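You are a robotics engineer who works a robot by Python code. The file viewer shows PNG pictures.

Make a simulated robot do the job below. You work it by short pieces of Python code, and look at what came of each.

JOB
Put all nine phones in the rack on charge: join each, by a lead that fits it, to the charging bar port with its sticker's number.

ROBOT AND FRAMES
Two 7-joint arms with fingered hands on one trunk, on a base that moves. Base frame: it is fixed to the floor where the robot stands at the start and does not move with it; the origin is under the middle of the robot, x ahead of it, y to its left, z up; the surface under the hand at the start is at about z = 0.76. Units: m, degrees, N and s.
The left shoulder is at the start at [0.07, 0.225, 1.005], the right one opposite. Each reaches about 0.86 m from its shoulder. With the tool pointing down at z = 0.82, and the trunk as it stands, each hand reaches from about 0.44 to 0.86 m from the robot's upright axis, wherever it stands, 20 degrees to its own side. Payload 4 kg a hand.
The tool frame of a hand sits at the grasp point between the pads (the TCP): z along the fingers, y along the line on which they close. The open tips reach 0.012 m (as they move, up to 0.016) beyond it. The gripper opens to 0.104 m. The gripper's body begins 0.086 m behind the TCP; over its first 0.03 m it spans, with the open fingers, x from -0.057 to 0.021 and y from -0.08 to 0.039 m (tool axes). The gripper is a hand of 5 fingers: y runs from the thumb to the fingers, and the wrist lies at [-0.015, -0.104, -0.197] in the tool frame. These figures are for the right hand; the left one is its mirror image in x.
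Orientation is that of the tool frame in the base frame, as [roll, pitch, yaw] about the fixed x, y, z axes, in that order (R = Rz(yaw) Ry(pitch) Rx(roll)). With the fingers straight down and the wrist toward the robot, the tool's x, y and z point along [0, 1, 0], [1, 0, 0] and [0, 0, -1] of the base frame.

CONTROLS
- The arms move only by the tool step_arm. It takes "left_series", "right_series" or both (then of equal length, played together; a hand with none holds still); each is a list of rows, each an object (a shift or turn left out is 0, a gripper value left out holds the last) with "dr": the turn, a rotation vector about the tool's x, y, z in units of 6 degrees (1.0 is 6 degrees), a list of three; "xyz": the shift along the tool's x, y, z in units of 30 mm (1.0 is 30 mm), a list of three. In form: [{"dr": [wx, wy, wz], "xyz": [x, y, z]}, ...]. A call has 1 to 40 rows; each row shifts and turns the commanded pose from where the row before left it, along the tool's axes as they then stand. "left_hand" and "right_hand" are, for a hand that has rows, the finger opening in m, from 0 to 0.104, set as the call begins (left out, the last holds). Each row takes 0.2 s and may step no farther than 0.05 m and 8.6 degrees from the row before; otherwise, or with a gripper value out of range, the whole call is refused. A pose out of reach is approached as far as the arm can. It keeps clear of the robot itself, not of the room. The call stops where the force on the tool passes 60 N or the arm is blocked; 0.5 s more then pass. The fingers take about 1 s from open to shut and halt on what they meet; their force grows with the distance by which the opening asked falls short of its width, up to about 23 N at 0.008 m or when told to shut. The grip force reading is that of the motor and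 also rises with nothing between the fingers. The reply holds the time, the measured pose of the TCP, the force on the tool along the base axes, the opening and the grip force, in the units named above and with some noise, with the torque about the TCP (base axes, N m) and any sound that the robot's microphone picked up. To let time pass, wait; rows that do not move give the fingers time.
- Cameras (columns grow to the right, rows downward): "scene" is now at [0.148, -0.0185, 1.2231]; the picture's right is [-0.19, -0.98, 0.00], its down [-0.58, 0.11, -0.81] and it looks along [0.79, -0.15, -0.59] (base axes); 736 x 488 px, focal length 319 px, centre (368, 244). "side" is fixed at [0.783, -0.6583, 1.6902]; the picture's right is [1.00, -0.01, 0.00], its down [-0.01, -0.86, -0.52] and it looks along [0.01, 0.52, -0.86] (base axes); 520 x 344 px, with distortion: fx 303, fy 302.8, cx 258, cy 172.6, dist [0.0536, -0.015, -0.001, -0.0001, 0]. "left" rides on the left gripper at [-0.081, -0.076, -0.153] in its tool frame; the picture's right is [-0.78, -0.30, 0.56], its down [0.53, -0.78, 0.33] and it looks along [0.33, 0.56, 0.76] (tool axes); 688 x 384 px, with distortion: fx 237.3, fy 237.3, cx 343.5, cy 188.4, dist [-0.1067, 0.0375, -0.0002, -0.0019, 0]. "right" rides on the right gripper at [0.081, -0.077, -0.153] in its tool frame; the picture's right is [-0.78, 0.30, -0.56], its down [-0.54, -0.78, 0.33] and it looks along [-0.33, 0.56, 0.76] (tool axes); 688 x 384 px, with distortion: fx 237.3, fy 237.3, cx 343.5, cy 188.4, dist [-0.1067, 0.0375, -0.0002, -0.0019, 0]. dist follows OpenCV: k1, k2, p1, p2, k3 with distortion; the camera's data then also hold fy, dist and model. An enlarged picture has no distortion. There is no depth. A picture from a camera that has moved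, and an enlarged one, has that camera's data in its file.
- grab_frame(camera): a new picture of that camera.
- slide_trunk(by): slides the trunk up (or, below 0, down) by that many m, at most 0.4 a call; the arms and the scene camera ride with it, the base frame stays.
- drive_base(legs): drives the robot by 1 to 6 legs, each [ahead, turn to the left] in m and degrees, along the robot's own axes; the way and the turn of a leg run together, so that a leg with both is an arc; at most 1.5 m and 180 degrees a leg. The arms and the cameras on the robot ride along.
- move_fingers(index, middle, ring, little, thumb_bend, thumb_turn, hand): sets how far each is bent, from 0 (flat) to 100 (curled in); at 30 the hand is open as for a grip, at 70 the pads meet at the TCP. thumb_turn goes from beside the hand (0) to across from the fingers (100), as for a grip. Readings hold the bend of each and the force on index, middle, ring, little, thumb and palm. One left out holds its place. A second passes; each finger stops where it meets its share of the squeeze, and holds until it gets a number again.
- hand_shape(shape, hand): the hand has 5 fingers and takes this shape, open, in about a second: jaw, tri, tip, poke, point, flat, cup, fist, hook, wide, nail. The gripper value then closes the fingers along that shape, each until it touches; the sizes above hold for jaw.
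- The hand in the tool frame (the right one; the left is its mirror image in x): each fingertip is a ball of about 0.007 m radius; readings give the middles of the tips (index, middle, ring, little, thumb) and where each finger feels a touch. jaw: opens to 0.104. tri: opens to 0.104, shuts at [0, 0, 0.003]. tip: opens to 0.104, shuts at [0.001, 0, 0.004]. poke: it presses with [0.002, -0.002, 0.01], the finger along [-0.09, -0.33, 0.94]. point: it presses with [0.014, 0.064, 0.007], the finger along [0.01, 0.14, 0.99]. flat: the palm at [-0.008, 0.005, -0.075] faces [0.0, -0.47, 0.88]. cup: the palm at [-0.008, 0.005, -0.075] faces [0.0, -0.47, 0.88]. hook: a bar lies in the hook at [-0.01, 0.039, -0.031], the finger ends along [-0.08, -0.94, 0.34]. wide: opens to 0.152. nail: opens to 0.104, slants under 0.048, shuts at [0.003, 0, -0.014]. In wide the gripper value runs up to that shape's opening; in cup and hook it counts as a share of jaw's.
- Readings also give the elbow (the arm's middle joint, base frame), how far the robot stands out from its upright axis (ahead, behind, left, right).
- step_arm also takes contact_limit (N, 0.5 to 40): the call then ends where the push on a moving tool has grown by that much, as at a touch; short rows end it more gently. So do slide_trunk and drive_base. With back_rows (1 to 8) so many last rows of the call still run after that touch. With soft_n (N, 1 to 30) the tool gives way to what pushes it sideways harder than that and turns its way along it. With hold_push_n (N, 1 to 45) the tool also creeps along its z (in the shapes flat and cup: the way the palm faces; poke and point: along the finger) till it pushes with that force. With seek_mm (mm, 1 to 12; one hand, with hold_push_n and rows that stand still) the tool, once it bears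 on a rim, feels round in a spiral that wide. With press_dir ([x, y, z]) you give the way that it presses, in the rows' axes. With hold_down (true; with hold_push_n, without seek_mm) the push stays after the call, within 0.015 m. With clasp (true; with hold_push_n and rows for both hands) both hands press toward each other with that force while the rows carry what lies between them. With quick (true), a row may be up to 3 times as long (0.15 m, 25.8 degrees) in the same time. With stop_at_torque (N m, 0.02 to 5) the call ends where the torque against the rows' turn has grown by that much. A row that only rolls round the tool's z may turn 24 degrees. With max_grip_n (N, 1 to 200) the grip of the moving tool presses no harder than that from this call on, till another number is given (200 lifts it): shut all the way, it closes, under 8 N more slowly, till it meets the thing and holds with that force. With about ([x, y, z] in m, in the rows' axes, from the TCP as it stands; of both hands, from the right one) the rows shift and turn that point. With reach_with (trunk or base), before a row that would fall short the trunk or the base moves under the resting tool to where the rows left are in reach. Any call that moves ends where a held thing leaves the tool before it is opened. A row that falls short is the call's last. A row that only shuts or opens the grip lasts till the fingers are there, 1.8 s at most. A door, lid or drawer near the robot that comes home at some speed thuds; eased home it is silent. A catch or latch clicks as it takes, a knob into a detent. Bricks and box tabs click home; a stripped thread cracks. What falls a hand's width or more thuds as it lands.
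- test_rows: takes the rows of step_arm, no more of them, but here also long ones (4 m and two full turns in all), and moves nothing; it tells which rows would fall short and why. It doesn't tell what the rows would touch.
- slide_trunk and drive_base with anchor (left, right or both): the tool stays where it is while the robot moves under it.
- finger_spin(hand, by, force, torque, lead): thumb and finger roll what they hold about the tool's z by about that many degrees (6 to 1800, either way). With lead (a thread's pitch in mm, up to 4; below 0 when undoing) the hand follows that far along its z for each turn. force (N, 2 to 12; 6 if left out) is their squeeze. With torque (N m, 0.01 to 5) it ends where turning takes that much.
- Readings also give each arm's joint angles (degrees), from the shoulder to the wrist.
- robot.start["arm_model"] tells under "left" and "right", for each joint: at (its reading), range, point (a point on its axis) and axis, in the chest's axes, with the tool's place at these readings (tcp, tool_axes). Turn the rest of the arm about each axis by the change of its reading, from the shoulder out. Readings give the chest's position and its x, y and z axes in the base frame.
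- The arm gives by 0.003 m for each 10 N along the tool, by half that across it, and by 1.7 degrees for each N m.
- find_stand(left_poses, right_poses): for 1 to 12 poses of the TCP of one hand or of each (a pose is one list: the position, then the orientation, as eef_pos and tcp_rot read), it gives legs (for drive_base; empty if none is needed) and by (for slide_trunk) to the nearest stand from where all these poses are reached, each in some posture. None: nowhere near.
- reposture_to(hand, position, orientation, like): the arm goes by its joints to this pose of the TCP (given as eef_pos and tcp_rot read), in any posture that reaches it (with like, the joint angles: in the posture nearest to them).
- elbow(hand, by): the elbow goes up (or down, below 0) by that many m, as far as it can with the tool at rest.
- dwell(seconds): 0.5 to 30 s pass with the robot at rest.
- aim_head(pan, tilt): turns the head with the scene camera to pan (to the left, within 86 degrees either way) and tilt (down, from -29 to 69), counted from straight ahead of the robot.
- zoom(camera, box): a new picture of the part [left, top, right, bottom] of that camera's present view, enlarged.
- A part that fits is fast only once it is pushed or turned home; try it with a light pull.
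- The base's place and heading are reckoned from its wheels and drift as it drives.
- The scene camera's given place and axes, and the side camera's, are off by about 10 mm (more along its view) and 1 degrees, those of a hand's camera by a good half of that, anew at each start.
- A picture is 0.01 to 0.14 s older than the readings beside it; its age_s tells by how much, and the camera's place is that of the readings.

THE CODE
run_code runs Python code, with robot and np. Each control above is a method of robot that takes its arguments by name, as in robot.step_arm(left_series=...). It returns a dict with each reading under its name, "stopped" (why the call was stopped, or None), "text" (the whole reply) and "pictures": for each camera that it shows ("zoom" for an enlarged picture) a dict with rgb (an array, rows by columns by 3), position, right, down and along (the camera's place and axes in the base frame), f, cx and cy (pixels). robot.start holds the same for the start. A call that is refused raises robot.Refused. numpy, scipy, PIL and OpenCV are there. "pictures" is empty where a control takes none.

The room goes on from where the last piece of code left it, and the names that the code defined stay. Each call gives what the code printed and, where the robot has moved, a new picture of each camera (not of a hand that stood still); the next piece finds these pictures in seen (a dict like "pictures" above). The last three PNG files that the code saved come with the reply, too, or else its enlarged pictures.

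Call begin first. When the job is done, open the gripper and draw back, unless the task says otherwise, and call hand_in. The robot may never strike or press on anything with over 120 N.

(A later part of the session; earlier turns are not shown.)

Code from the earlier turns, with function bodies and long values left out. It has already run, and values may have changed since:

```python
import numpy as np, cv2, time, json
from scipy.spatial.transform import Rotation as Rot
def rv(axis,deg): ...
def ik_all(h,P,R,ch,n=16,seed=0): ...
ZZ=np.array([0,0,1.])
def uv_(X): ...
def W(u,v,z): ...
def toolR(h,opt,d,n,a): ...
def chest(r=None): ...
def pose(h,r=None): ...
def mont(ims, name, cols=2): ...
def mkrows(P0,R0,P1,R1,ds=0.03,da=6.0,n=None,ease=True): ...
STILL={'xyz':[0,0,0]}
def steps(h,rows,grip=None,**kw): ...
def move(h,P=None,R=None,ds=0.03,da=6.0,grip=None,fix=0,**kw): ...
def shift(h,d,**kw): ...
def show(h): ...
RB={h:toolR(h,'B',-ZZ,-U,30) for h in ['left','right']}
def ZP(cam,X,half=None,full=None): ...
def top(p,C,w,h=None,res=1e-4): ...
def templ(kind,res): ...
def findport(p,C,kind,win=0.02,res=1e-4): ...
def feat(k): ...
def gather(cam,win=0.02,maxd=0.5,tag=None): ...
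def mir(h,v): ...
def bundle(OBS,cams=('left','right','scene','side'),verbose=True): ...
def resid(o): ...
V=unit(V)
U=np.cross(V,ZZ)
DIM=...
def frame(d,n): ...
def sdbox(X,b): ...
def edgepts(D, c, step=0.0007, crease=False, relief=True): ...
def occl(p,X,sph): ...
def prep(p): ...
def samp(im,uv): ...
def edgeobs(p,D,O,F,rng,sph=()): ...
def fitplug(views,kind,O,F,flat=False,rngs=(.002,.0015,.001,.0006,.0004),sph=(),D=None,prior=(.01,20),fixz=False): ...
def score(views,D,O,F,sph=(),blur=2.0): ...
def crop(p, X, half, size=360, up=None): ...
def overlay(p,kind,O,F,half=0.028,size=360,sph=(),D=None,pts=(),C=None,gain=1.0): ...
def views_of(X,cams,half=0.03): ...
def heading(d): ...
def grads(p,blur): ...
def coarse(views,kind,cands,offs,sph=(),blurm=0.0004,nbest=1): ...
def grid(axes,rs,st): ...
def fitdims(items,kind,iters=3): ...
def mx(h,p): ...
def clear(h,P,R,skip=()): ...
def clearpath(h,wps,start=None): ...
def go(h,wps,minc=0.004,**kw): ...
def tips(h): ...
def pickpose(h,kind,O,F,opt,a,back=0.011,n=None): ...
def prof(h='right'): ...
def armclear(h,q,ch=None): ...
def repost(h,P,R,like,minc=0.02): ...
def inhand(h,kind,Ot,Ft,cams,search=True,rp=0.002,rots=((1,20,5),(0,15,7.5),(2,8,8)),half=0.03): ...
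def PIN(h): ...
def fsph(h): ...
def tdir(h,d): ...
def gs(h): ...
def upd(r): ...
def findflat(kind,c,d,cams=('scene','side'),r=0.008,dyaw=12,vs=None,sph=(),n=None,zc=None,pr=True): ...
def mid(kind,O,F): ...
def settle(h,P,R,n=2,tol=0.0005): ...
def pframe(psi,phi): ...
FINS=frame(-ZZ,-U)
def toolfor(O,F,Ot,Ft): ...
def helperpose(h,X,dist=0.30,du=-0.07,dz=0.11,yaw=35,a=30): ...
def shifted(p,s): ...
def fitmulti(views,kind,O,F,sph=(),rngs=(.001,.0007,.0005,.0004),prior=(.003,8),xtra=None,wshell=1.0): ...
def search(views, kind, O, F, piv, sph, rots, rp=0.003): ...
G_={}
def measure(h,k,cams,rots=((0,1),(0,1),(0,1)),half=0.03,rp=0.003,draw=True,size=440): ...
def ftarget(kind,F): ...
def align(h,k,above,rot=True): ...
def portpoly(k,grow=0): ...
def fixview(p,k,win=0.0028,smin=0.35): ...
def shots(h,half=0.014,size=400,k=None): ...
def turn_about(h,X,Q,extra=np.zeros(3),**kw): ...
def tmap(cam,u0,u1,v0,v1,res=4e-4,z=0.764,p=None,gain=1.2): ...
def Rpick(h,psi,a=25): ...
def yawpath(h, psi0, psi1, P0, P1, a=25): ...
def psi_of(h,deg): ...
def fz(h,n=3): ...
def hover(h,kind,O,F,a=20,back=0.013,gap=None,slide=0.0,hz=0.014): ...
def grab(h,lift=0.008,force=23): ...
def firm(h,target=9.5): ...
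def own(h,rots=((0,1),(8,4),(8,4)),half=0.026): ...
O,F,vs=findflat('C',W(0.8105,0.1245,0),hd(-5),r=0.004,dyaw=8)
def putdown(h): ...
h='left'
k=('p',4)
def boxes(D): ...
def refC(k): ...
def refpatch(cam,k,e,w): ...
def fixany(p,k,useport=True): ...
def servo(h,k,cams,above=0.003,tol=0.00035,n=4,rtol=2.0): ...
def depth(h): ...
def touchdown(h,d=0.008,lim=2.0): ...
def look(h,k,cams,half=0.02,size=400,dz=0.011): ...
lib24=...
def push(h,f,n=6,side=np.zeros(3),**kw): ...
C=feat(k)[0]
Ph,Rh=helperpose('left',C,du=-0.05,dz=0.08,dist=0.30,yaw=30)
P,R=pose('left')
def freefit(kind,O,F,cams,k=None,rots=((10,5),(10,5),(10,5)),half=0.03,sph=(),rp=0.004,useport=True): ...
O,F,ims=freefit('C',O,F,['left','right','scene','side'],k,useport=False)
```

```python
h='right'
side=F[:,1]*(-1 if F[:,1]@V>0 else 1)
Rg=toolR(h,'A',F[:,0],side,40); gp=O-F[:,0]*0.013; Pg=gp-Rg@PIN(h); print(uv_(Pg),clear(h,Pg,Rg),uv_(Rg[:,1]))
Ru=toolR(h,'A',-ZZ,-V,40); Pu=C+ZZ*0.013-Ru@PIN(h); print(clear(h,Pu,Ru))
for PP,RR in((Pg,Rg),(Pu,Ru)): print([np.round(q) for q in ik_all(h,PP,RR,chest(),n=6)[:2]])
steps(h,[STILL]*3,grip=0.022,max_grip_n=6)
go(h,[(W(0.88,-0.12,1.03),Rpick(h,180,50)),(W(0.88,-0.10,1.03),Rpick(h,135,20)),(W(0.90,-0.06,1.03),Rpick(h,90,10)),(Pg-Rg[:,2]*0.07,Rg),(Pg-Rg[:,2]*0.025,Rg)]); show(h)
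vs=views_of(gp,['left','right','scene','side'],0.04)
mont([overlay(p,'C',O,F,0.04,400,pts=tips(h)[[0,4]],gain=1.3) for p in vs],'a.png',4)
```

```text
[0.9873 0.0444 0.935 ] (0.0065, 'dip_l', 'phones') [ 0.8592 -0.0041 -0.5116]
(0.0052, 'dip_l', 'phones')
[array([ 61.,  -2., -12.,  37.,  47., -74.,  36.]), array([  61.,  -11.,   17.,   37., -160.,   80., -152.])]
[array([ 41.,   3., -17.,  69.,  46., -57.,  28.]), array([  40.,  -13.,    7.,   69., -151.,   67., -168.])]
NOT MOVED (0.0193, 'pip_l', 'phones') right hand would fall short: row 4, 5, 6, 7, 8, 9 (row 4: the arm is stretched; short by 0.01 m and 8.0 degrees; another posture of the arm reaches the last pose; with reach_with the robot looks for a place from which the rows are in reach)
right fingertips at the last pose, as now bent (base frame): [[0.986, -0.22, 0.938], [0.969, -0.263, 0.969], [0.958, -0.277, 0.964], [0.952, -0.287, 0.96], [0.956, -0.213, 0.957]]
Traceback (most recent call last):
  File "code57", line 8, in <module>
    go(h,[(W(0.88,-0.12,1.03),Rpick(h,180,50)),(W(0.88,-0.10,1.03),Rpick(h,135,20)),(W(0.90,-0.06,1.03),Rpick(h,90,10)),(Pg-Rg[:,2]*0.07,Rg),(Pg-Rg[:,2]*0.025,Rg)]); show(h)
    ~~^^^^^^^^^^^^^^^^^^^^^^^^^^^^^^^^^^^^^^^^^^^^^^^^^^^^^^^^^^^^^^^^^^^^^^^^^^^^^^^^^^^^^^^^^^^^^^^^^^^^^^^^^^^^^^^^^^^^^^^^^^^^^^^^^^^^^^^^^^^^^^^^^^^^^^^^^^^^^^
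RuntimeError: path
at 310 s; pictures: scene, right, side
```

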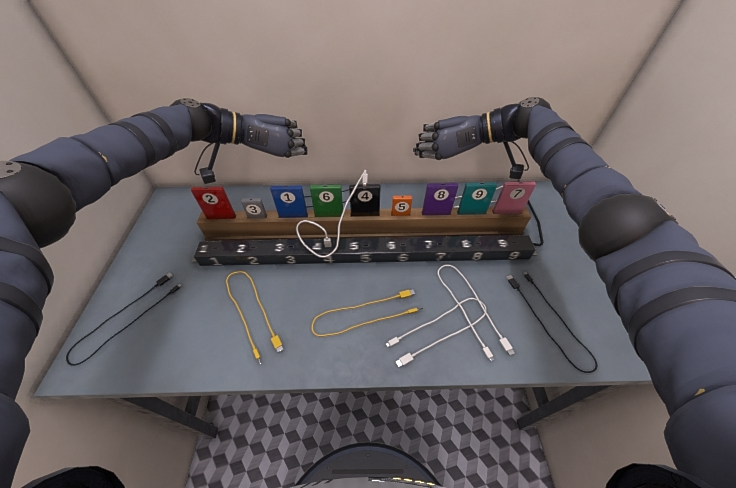

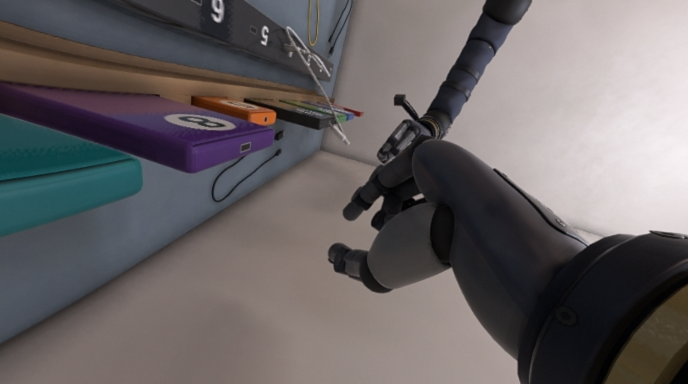

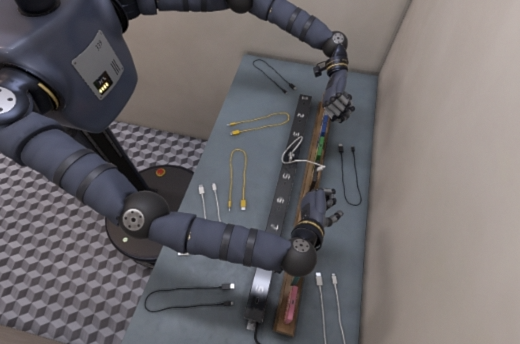

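```python
go(h,[(W(0.90,-0.12,1.03),RB[h]),(W(0.86,-0.10,1.03),Rpick(h,135,0)),(W(0.90,-0.06,1.03),Rpick(h,90,15)),(Pg-Rg[:,2]*0.07,Rg),(Pg-Rg[:,2]*0.025,Rg)]); show(h)
vs=views_of(gp,['left','right','scene','side'],0.04)
mont([overlay(p,'C',O,F,0.04,400,pts=tips(h)[[0,4]],gain=1.3) for p in vs],'a.png',4)
```

```text
right uvz [0.9978 0.0259 0.9496] q [ 68.4   7.8 -45.   33.2  80.4 -66.3  38.8] elbow [ 0.656  -0.2072  1.0977] F [-0.2, 0.3, -0.2] gap 0.0225 ff [0.1, 0.0, 0.1, 0.1, 0.0, 0.0] chest z 1.2073
at 320 s; pictures: scene, right, side, a.png
```

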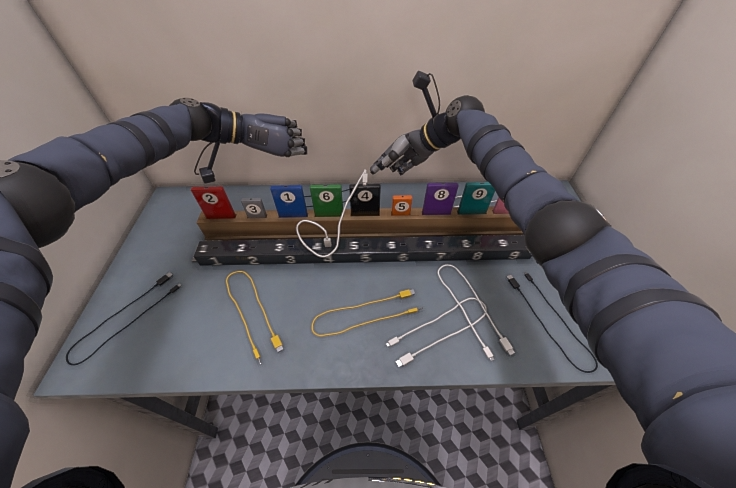

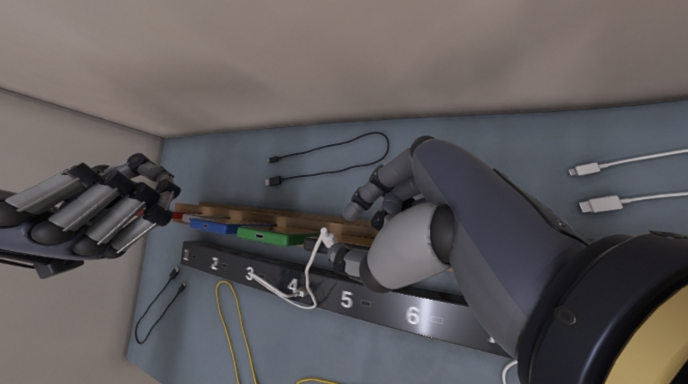

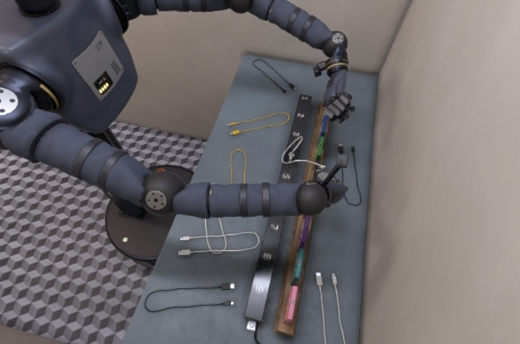

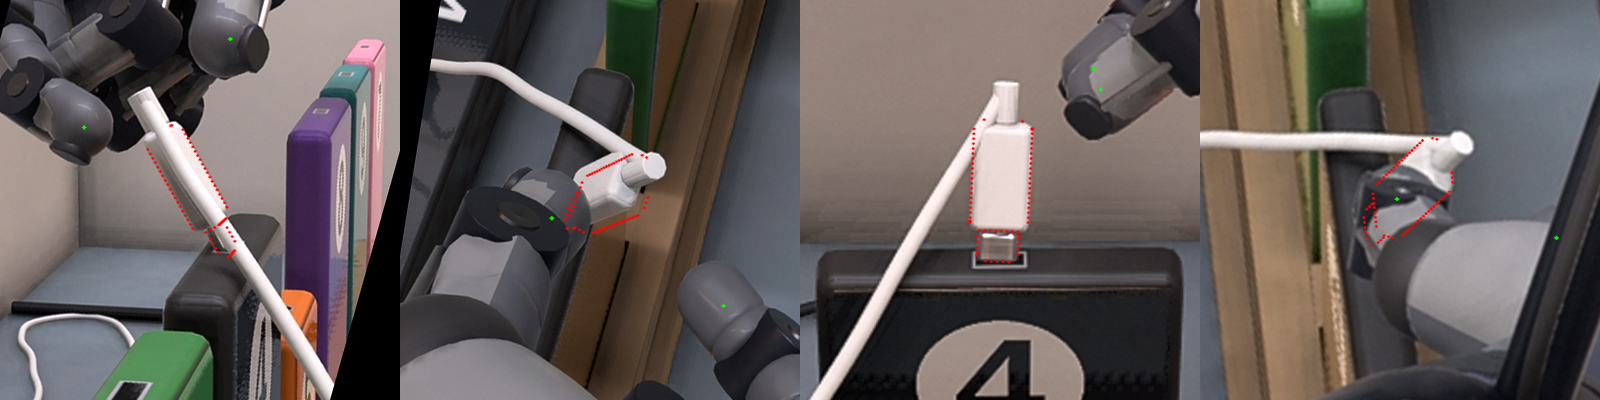

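```python
move(h,Pg+V*0.0015,Rg,ds=0.005); steps(h,[STILL]*3,grip=0.013); gs(h)
vs=views_of(gp,['left','right','scene','side'],0.04)
mont([overlay(p,'C',O,F,0.03,400,pts=tips(h)[[0,4]],gain=1.3) for p in vs],'a.png',4)
```

```text
gap 0.0109 motor 0.0 ff [0.1, 0.0, 0.0, 0.1, 0.0] tips [0.0005, 0.0124, 0.004] [0.0001, -0.0154, 0.0036] touch None F [-0.5, 0.7, 0.0] z 0.9341
at 323 s; pictures: scene, right, side, a.png
```

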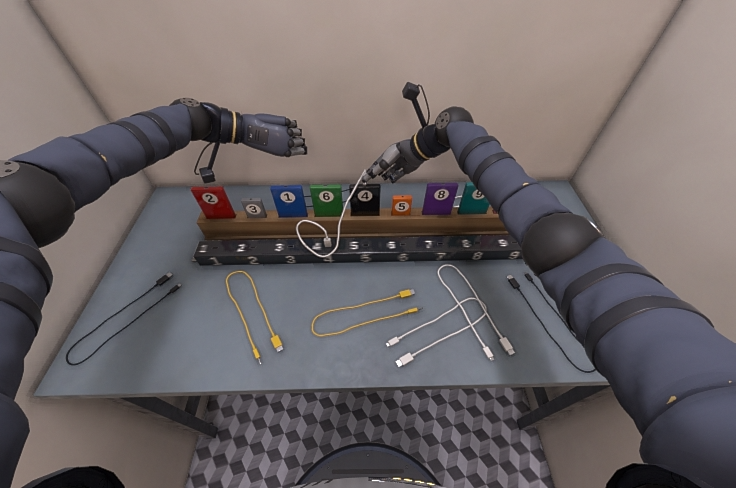

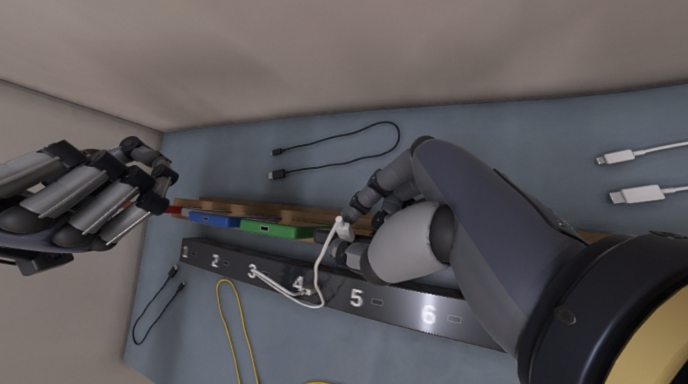

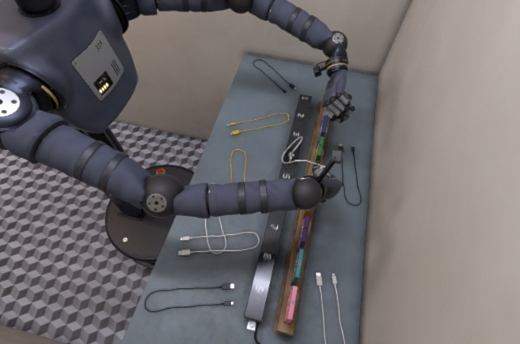

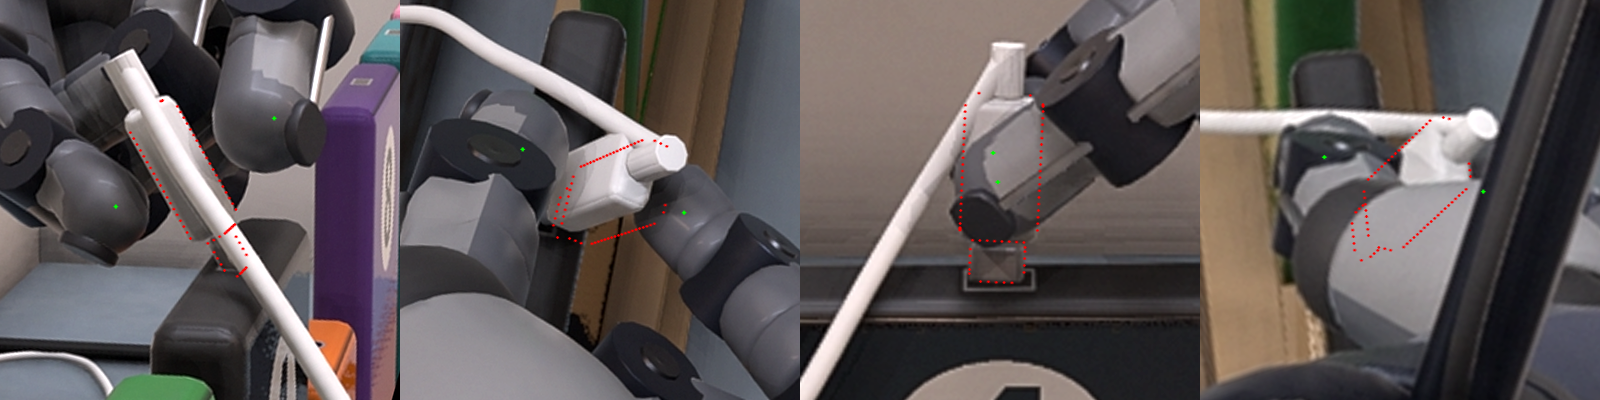

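```python
steps(h,[STILL]*5,grip=0.0,max_grip_n=5); gs(h)
steps(h,[STILL]*4,grip=0.0,max_grip_n=12); gs(h)
ims=look(h,k,['left','scene'],half=0.022)
P,R=pose(h); g=G_[h]=dict(kind='C',Ot=R.T@(O-P),Ft=R.T@F,off=np.zeros(3))
tip=O+F[:,0]*0.0065; ax=np.cross(F[:,0],-ZZ); Q=rv(ax,np.degrees(np.arcsin(np.linalg.norm(ax))))
P0,R0=pose(h); rows=[];Pp,Rp=P0,R0; w=Rot.from_matrix(Q).as_rotvec()
for s in np.linspace(0,1,11)[1:]:
    Qs=Rot.from_rotvec(w*s).as_matrix(); Pn,Rn=tip+Qs@(P0-tip)+ZZ*0.004*s,Qs@R0; rows+=mkrows(Pp,Rp,Pn,Rn,n=1); Pp,Rp=Pn,Rn
steps(h,rows+[STILL]*2); gs(h); show(h)
measure(h,k,['left','scene'],rots=((8,8),(8,4),(8,4)))
mont(ims+shots(h,k=k,half=0.02)[1::2],'a.png',4)
```

```text
gap 0.0 motor 4.9 ff [6.5, 0.1, 0.0, 0.0, 7.0] tips [0.0015, 0.0086, 0.005] [-0.0001, -0.0088, 0.0037] touch ([0.0014, 0.0024, 0.0051], [-0.0002, -0.0029, 0.0041]) F [-0.7, 1.0, -0.3] z 0.9345
gap 0.0 motor 11.9 ff [12.5, 0.0, 0.0, 0.1, 13.7] tips [0.0055, 0.0054, 0.0054] [0.001, -0.0087, 0.0041] touch ([0.0038, 0.0022, 0.0044], [0.0014, -0.0036, 0.0036]) F [-0.8, -0.4, 0.9] z 0.9336
gap 0.0 motor 12.6 ff [14.1, 0.0, 0.0, 0.0, 14.1] tips [0.0024, 0.008, 0.0045] [-0.0003, -0.0079, 0.0027] touch ([0.0005, 0.0033, 0.0038], [-0.0007, -0.0033, 0.0037]) F [0.3, -0.2, 0.1] z 0.9396
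right uvz [0.9763 0.0466 0.9396] q [ 52.6  19.9 -50.1  70.3  62.6 -40.1  47.1] elbow [ 0.6048 -0.272   1.0257] F [0.3, -0.2, 0.1] gap 0.0 ff [14.1, 0.0, 0.0, 0.0, 14.1, 0.1] chest z 1.2061
tip-port mm [1.83 2.72 1.65] rot uvz [ 4.5 -4.3  6.8] [(124, 0.85), (45, 0.56)] ['none', (0.41, [-0.7, 0.0, -0.8])] S [[0.4, -0.6], [-0.0, -0.1]] pinch [-12.    0.    0.3]
at 328 s; pictures: scene, right, side, a.png
```

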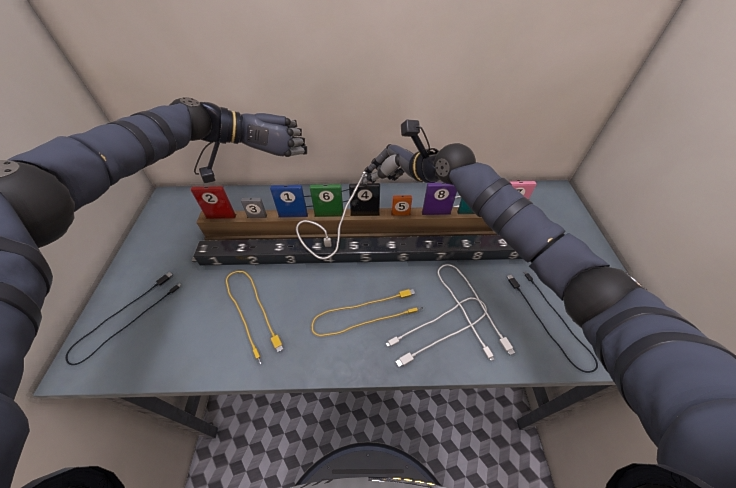

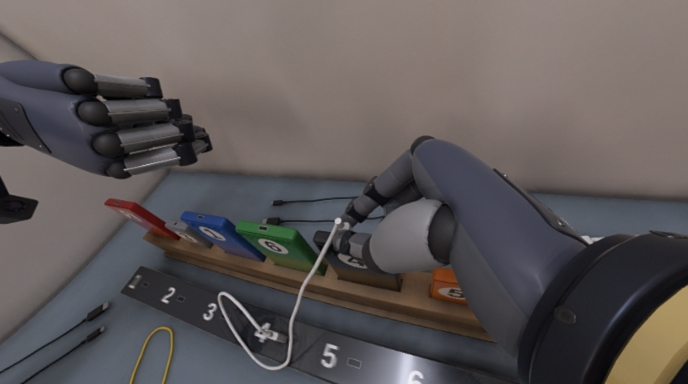

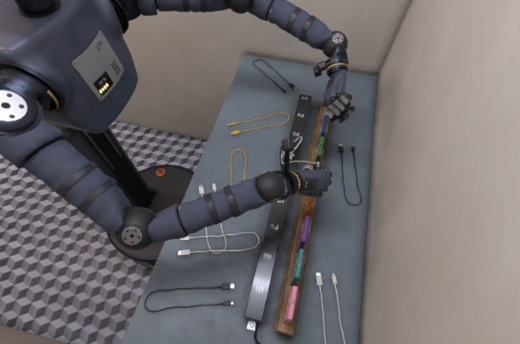

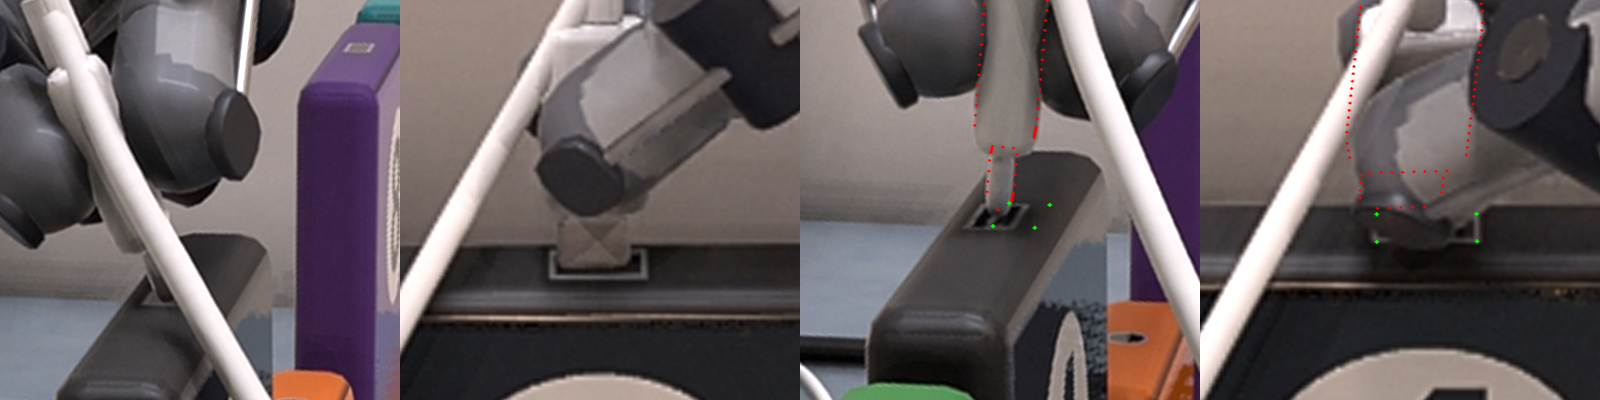

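```python
g['off']=np.zeros(3)
shift(h,ZZ*0.010,ds=0.004); steps(h,[STILL]*2)
measure(h,k,['left','scene','right'],rots=((8,4),(8,4),(8,4)))
mont(g['ims'],'a.png',4)
```

```text
tip-port mm [ 1.36  2.41 11.  ] rot uvz [11.5 -2.5 12.2] [(86, 0.83), (37, 0.49), (57, 0.53)] [(0.78, [-0.5, -0.0, -0.3]), (0.7, [0.2, -0.1, 0.2]), 'none'] S [[-0.0, -0.0], [-0.0, -0.0], [3.7, -1.1]] pinch [-12.3   1.9   1.4]
at 330 s; pictures: scene, right, side, a.png
```

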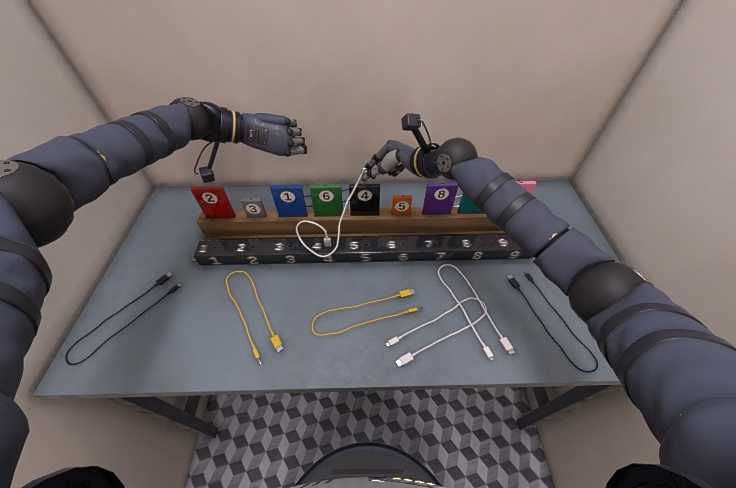

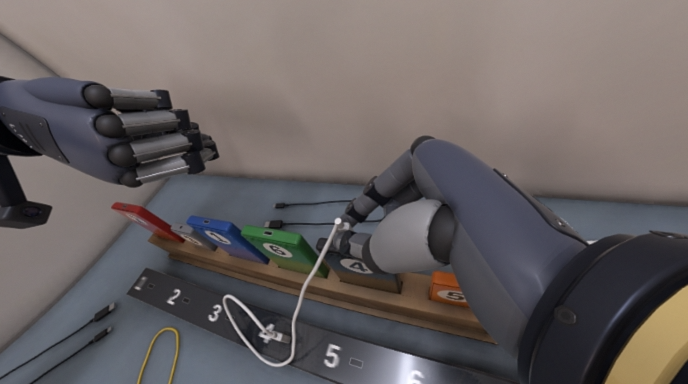

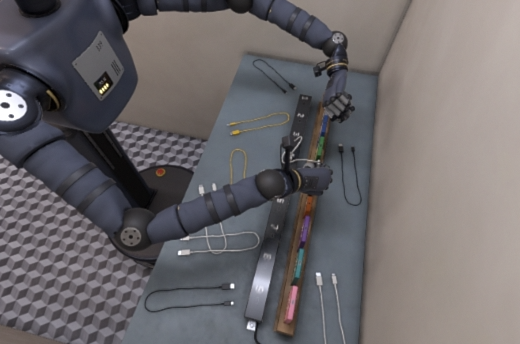

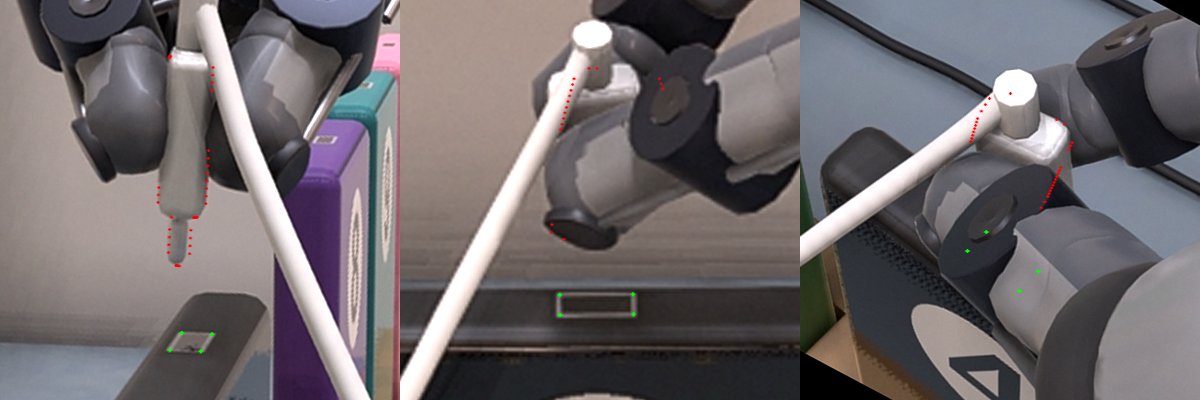

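```python
v1=g['vs'][0]; vsc=g['vs'][1]
Ph2,Rh2=helperpose('left',C,du=-0.22,dz=0.04,dist=0.20,yaw=0,a=30); print(uv_(Ph2))
Ph2=Ph2+V*0.03
go('left',[(Ph2+ZZ*0.03+V*0.02,Rh2),(Ph2,Rh2)]); show('left')
P,R=pose(h); v2=fixany(ZP('left',C+ZZ*0.018,0.032),k)
sph=fsph(h); F0=rv(ZZ,8)@FINS; O0=g['O']
for p in (v1,v2): p.pop('s0',None)
O,F=search([v1,v2],'C',O0,F0,O0,sph,((8,4),(8,4),(8,4)),0.004)
O,F,vs,q,S=fitmulti([v1,v2],'C',O,F,sph)
print(uv_(O+F[:,0]*.0065-C)*1000,np.degrees(uv_(Rot.from_matrix(F@FINS.T).as_rotvec())),q,v2['fx'])
mont([overlay(p,'C',O,F,0.024,480,gain=1.4,pts=portpoly(k)) for p in vs+[vsc]],'a.png',4)
```

```text
[0.9291 0.1715 0.9513]
left uvz [0.9294 0.2006 0.9507] q [  91.4   49.8 -117.9  101.1  -17.3  -10.9   36.8] elbow [0.583  0.5156 1.2012] F [0.1, 0.7, -0.1] gap 0.0 ff [0.0, 0.0, 0.0, 0.0, 0.0, 0.1] chest z 1.2064
[ 2.1863 -1.1514 10.7575] [-2.0102 -4.2338 11.3948] [(108, 0.85), (101, 0.73)] none
at 332 s; pictures: scene, left, side, a.png
```

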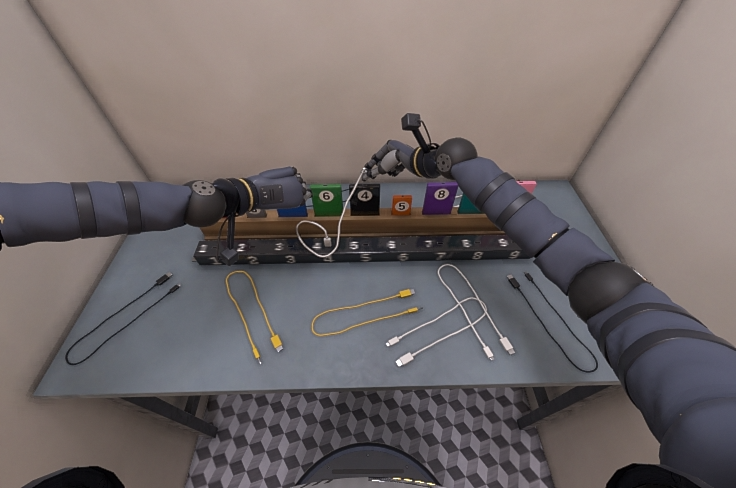

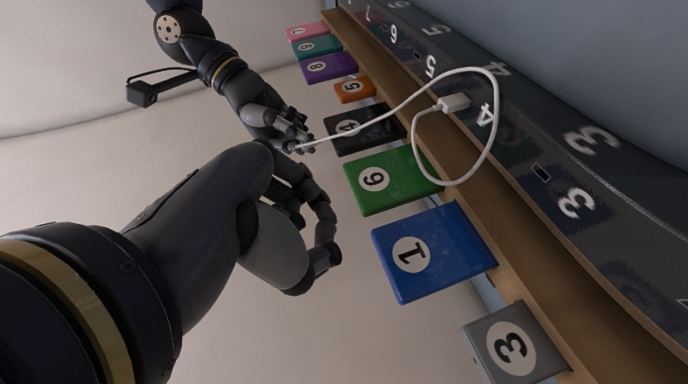

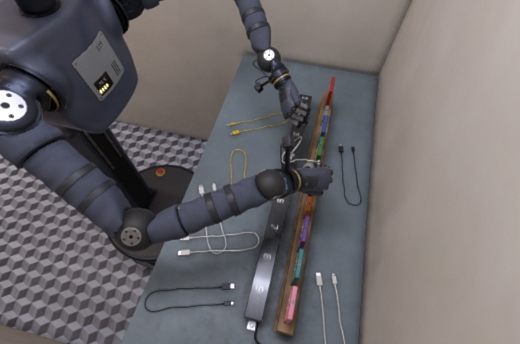

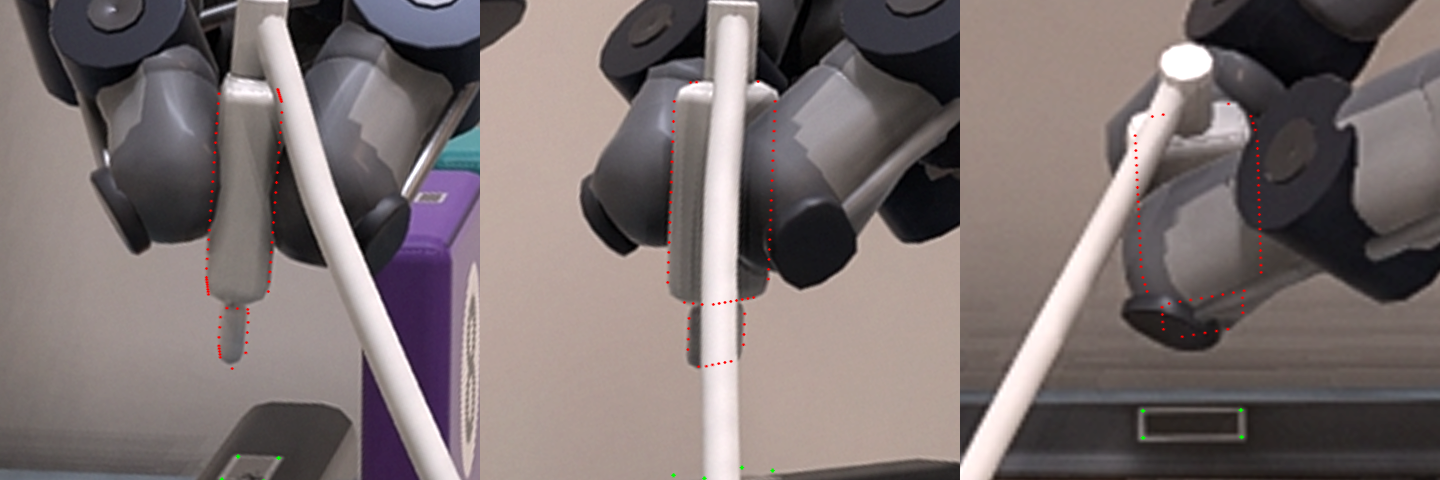

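```python
P,R=pose(h); O=O+V*0.0007; g.update(Ot=R.T@(O-P),Ft=R.T@F,off=np.zeros(3),O=O,F=F)
P,R=align(h,k,0.007); print(clear(h,P,R)); move(h,P,R,ds=0.004,da=2); steps(h,[STILL]*2)
v2=ZP('left',C+ZZ*0.018,0.032)
go('left',[(Ph+V*0.02,Rh),(Ph,Rh)])
v1=fixany(ZP('left',C+ZZ*0.018,0.032),k); vsc=fixany(ZP('scene',C+ZZ*0.018,0.032),k)
P,R=pose(h); sph=fsph(h); O0=P+R@g['Ot']; F0=R@g['Ft']
O,F=search([v1,v2],'C',O0,F0,O0,sph,((4,4),(4,4),(4,4)),0.003)
O,F,vs,q,S=fitmulti([v1,v2],'C',O,F,sph)
print(uv_(O+F[:,0]*.0065-C)*1000,np.degrees(uv_(Rot.from_matrix(F@FINS.T).as_rotvec())),q,v1['fx'],vsc['fx'])
mont([overlay(p,'C',O,F,0.024,480,gain=1.4,pts=list(portpoly(k))+[O-F[:,0]*0.03]) for p in vs+[vsc]],'a.png',4)
```

```text
(0.0128, 'pip_l', 'phones')
[ 0.7645 -0.9779  6.7771] [ 4.3826 -0.4419  2.3953] [(106, 0.82), (101, 0.6)] (0.81, [-0.8, -0.4, 1.0]) (0.71, [0.3, -0.2, 0.3])
at 336 s; pictures: scene, right, left, side, a.png
```

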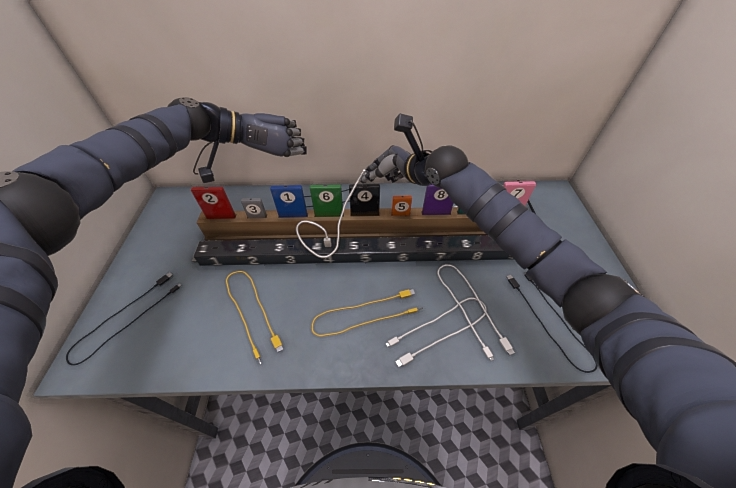

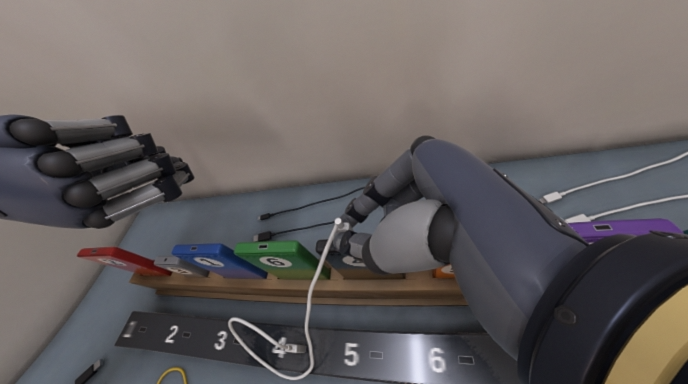

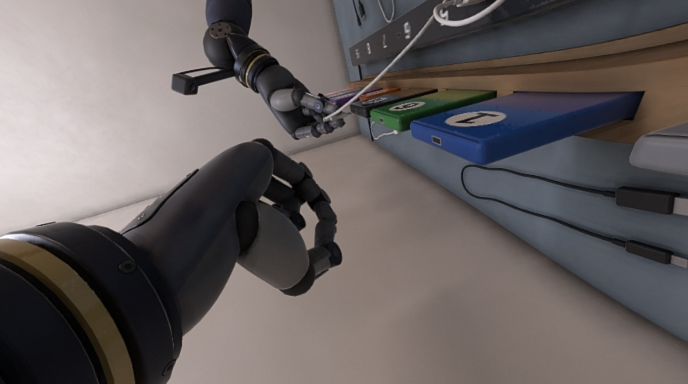

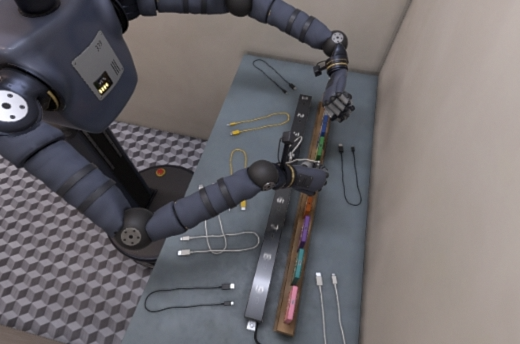

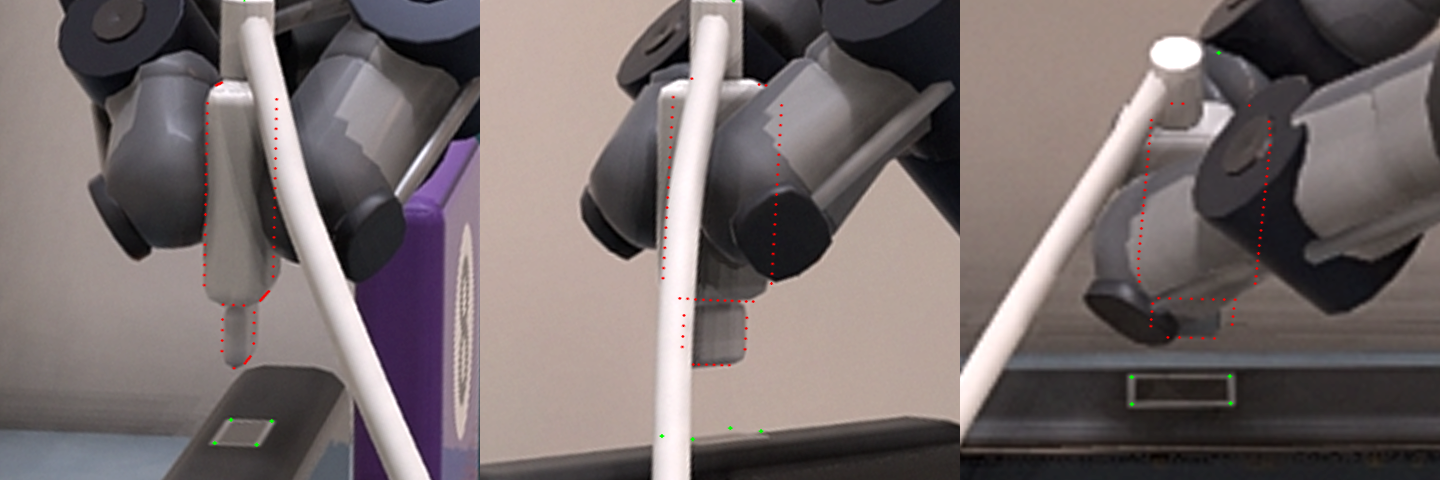

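```python
g['z0']=pose(h)[0][2]-0.0068
shift(h,-U*0.0004-ZZ*0.004,ds=0.002); steps(h,[STILL]*2)
ims=look(h,k,['left','scene'])
touchdown(h,0.007,2.5); ims+=look(h,k,['left','scene'])
push(h,5); ims+=look(h,k,['left'])
push(h,8); ims+=look(h,k,['left']); gs(h)
mont(ims,'a.png',3)
```

```text
touchdown True hand depth 4.3 heard None
push 5 hand depth 4.6 F [ 0.2 -0.1  3.7] gap 0.0 grip 11.7 heard None
push 8 hand depth 4.7 F [ 0.2 -0.3  6.3] gap 0.0 grip 11.9 heard None
gap 0.0 motor 11.9 ff [15.8, 0.0, 0.1, 0.0, 15.1] tips [0.0024, 0.008, 0.0045] [-0.0018, -0.008, 0.0037] touch ([0.0012, 0.0031, 0.0037], [-0.0005, -0.0036, 0.0042]) F [0.0, -0.8, 6.9] z 0.9362
at 343 s; pictures: scene, right, side, a.png
```

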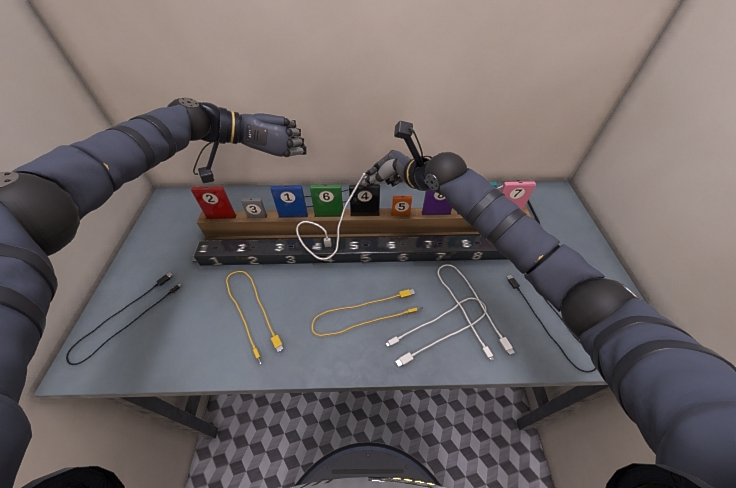

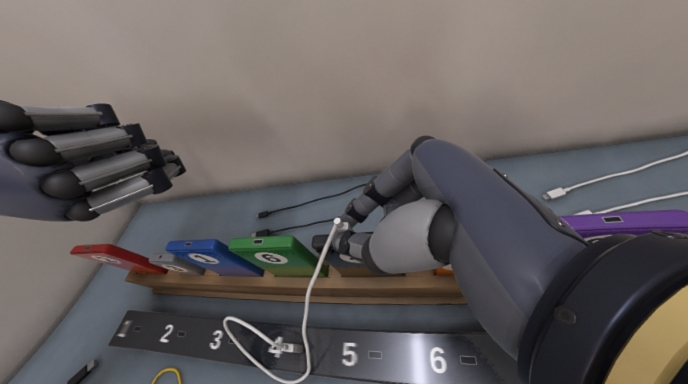

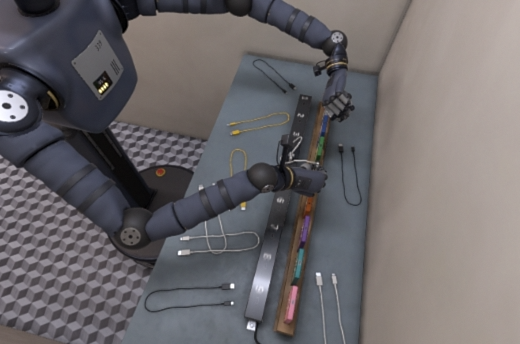

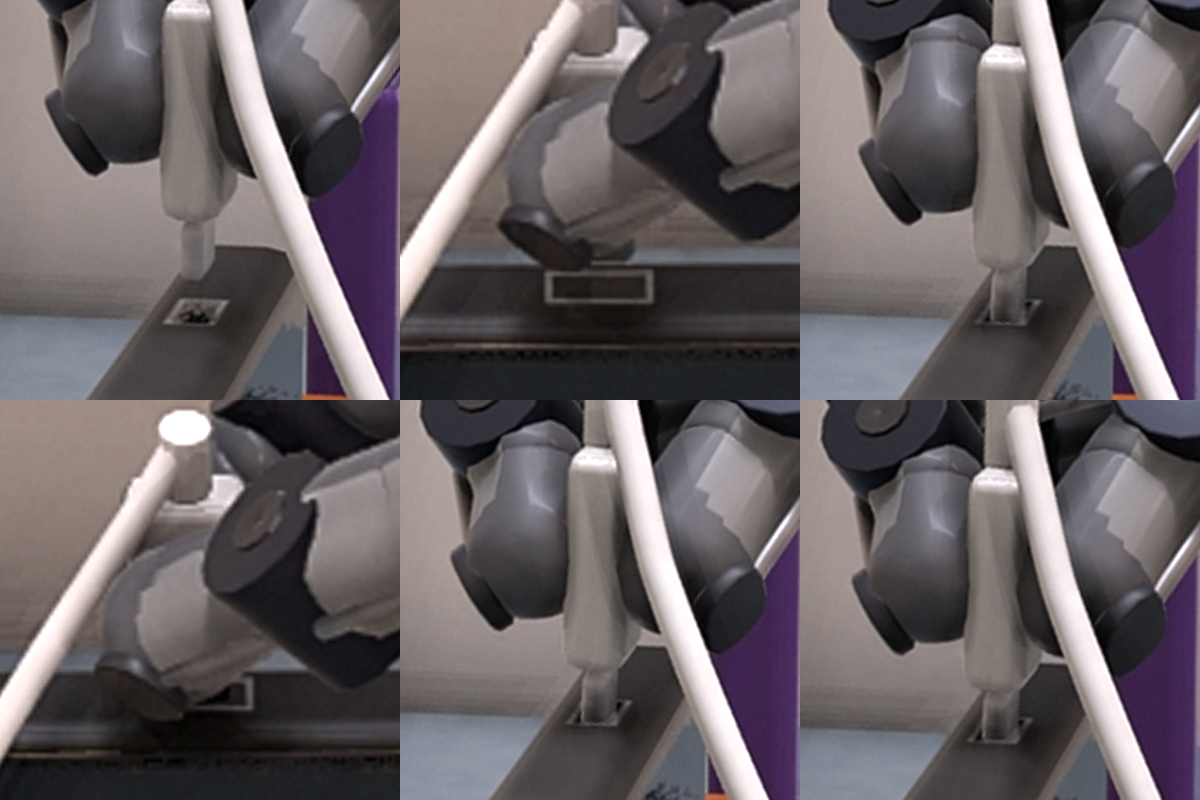

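```python
ims=[]
for f in [10,12]:
    r=push(h,f,n=8,side=-V*0.0005 if f==10 else np.zeros(3)); ims+=look(h,k,['left','scene'])
    if r.get('heard'): break
gs(h)
mont(ims,'a.png',4)
```

```text
push 10 hand depth 7.1 F [ 0.2 -0.3  8.7] gap 0.0 grip 11.9 heard None
push 12 hand depth 10.5 F [ 0.3 -0.4  9.8] gap 0.0 grip 12.3 heard snap
gap 0.0 motor 12.3 ff [16.6, 0.1, 0.1, 0.0, 15.8] tips [0.0024, 0.008, 0.0045] [0.0005, -0.0081, 0.0039] touch ([0.001, 0.0036, 0.0044], [0.0016, -0.0037, 0.0037]) F [0.3, -0.5, 12.9] z 0.9304
at 346 s; pictures: scene, right, side, a.png
```

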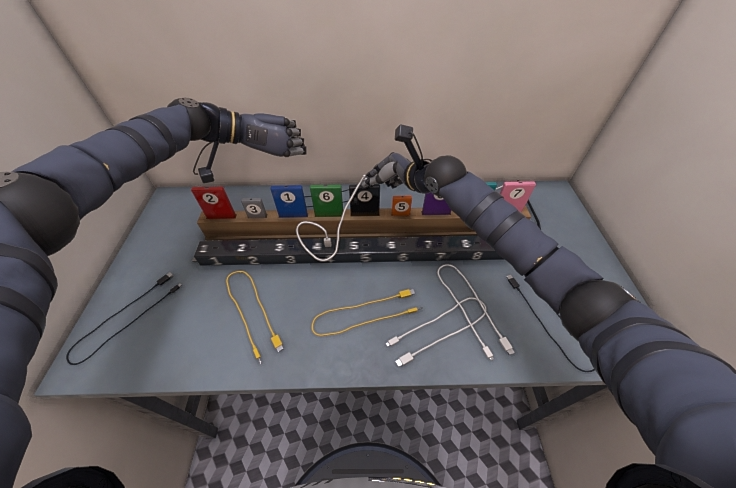

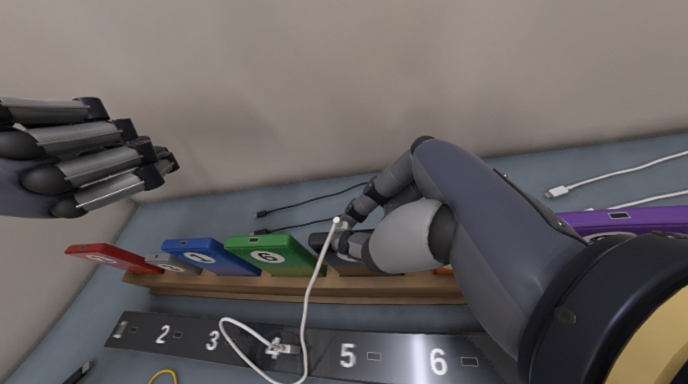

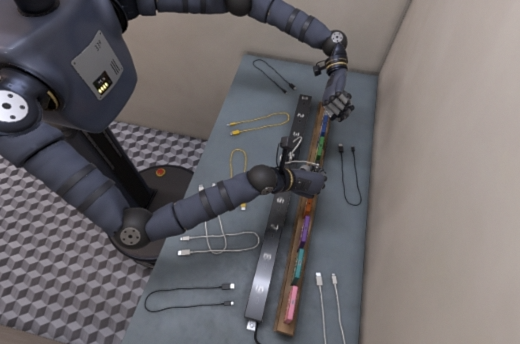

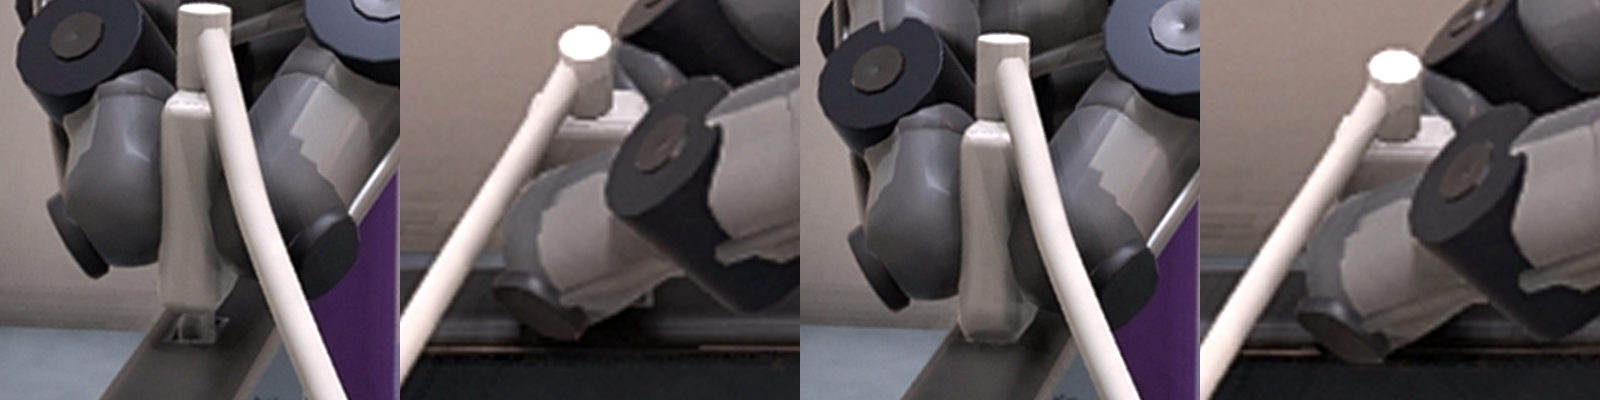

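```python
lib25=r'''
def unload(h):
    for i in range(5):
        f=fz(h,2)
        if f[2]<2.5: break
        shift(h,ZZ*min(0.003,f[2]*0.0003))
    print('unloaded',np.round(f,1))
'''
open('lib25.py','w').write(lib25); exec(lib25)
unload(h); steps(h,[STILL]*4,grip=0.02); gs(h)
P,R=pose(h); shift(h,-R[:,2]*0.05,ds=0.01)
ims=look(h,k,['left','scene'])
go(h,[(W(0.88,-0.10,1.05),Rpick(h,90,15)),(W(0.78,-0.16,1.0),Rpick(h,90,10))])
go('left',[(W(0.90,0.28,1.03),RB['left']),(W(0.78,0.32,1.0),Rpick('left',-135,0)),(W(0.76,0.32,1.0),Rpick('left',-90,10))])
mont(ims,'a.png',4)
mont([tmap('scene',0.58,0.92,-0.42,0.36,6e-4)],'b.png')
```

```text
unloaded [ 0.2 -0.4  2.9]
gap 0.0193 motor 0.0 ff [0.0, 0.1, 0.0, 0.0, 0.0] tips [0.0001, 0.0167, 0.0045] [-0.0005, -0.0176, 0.003] touch None F [-0.4, 0.1, -0.3] z 0.9298
at 365 s; pictures: scene, right, left, side, a.png, b.png
```

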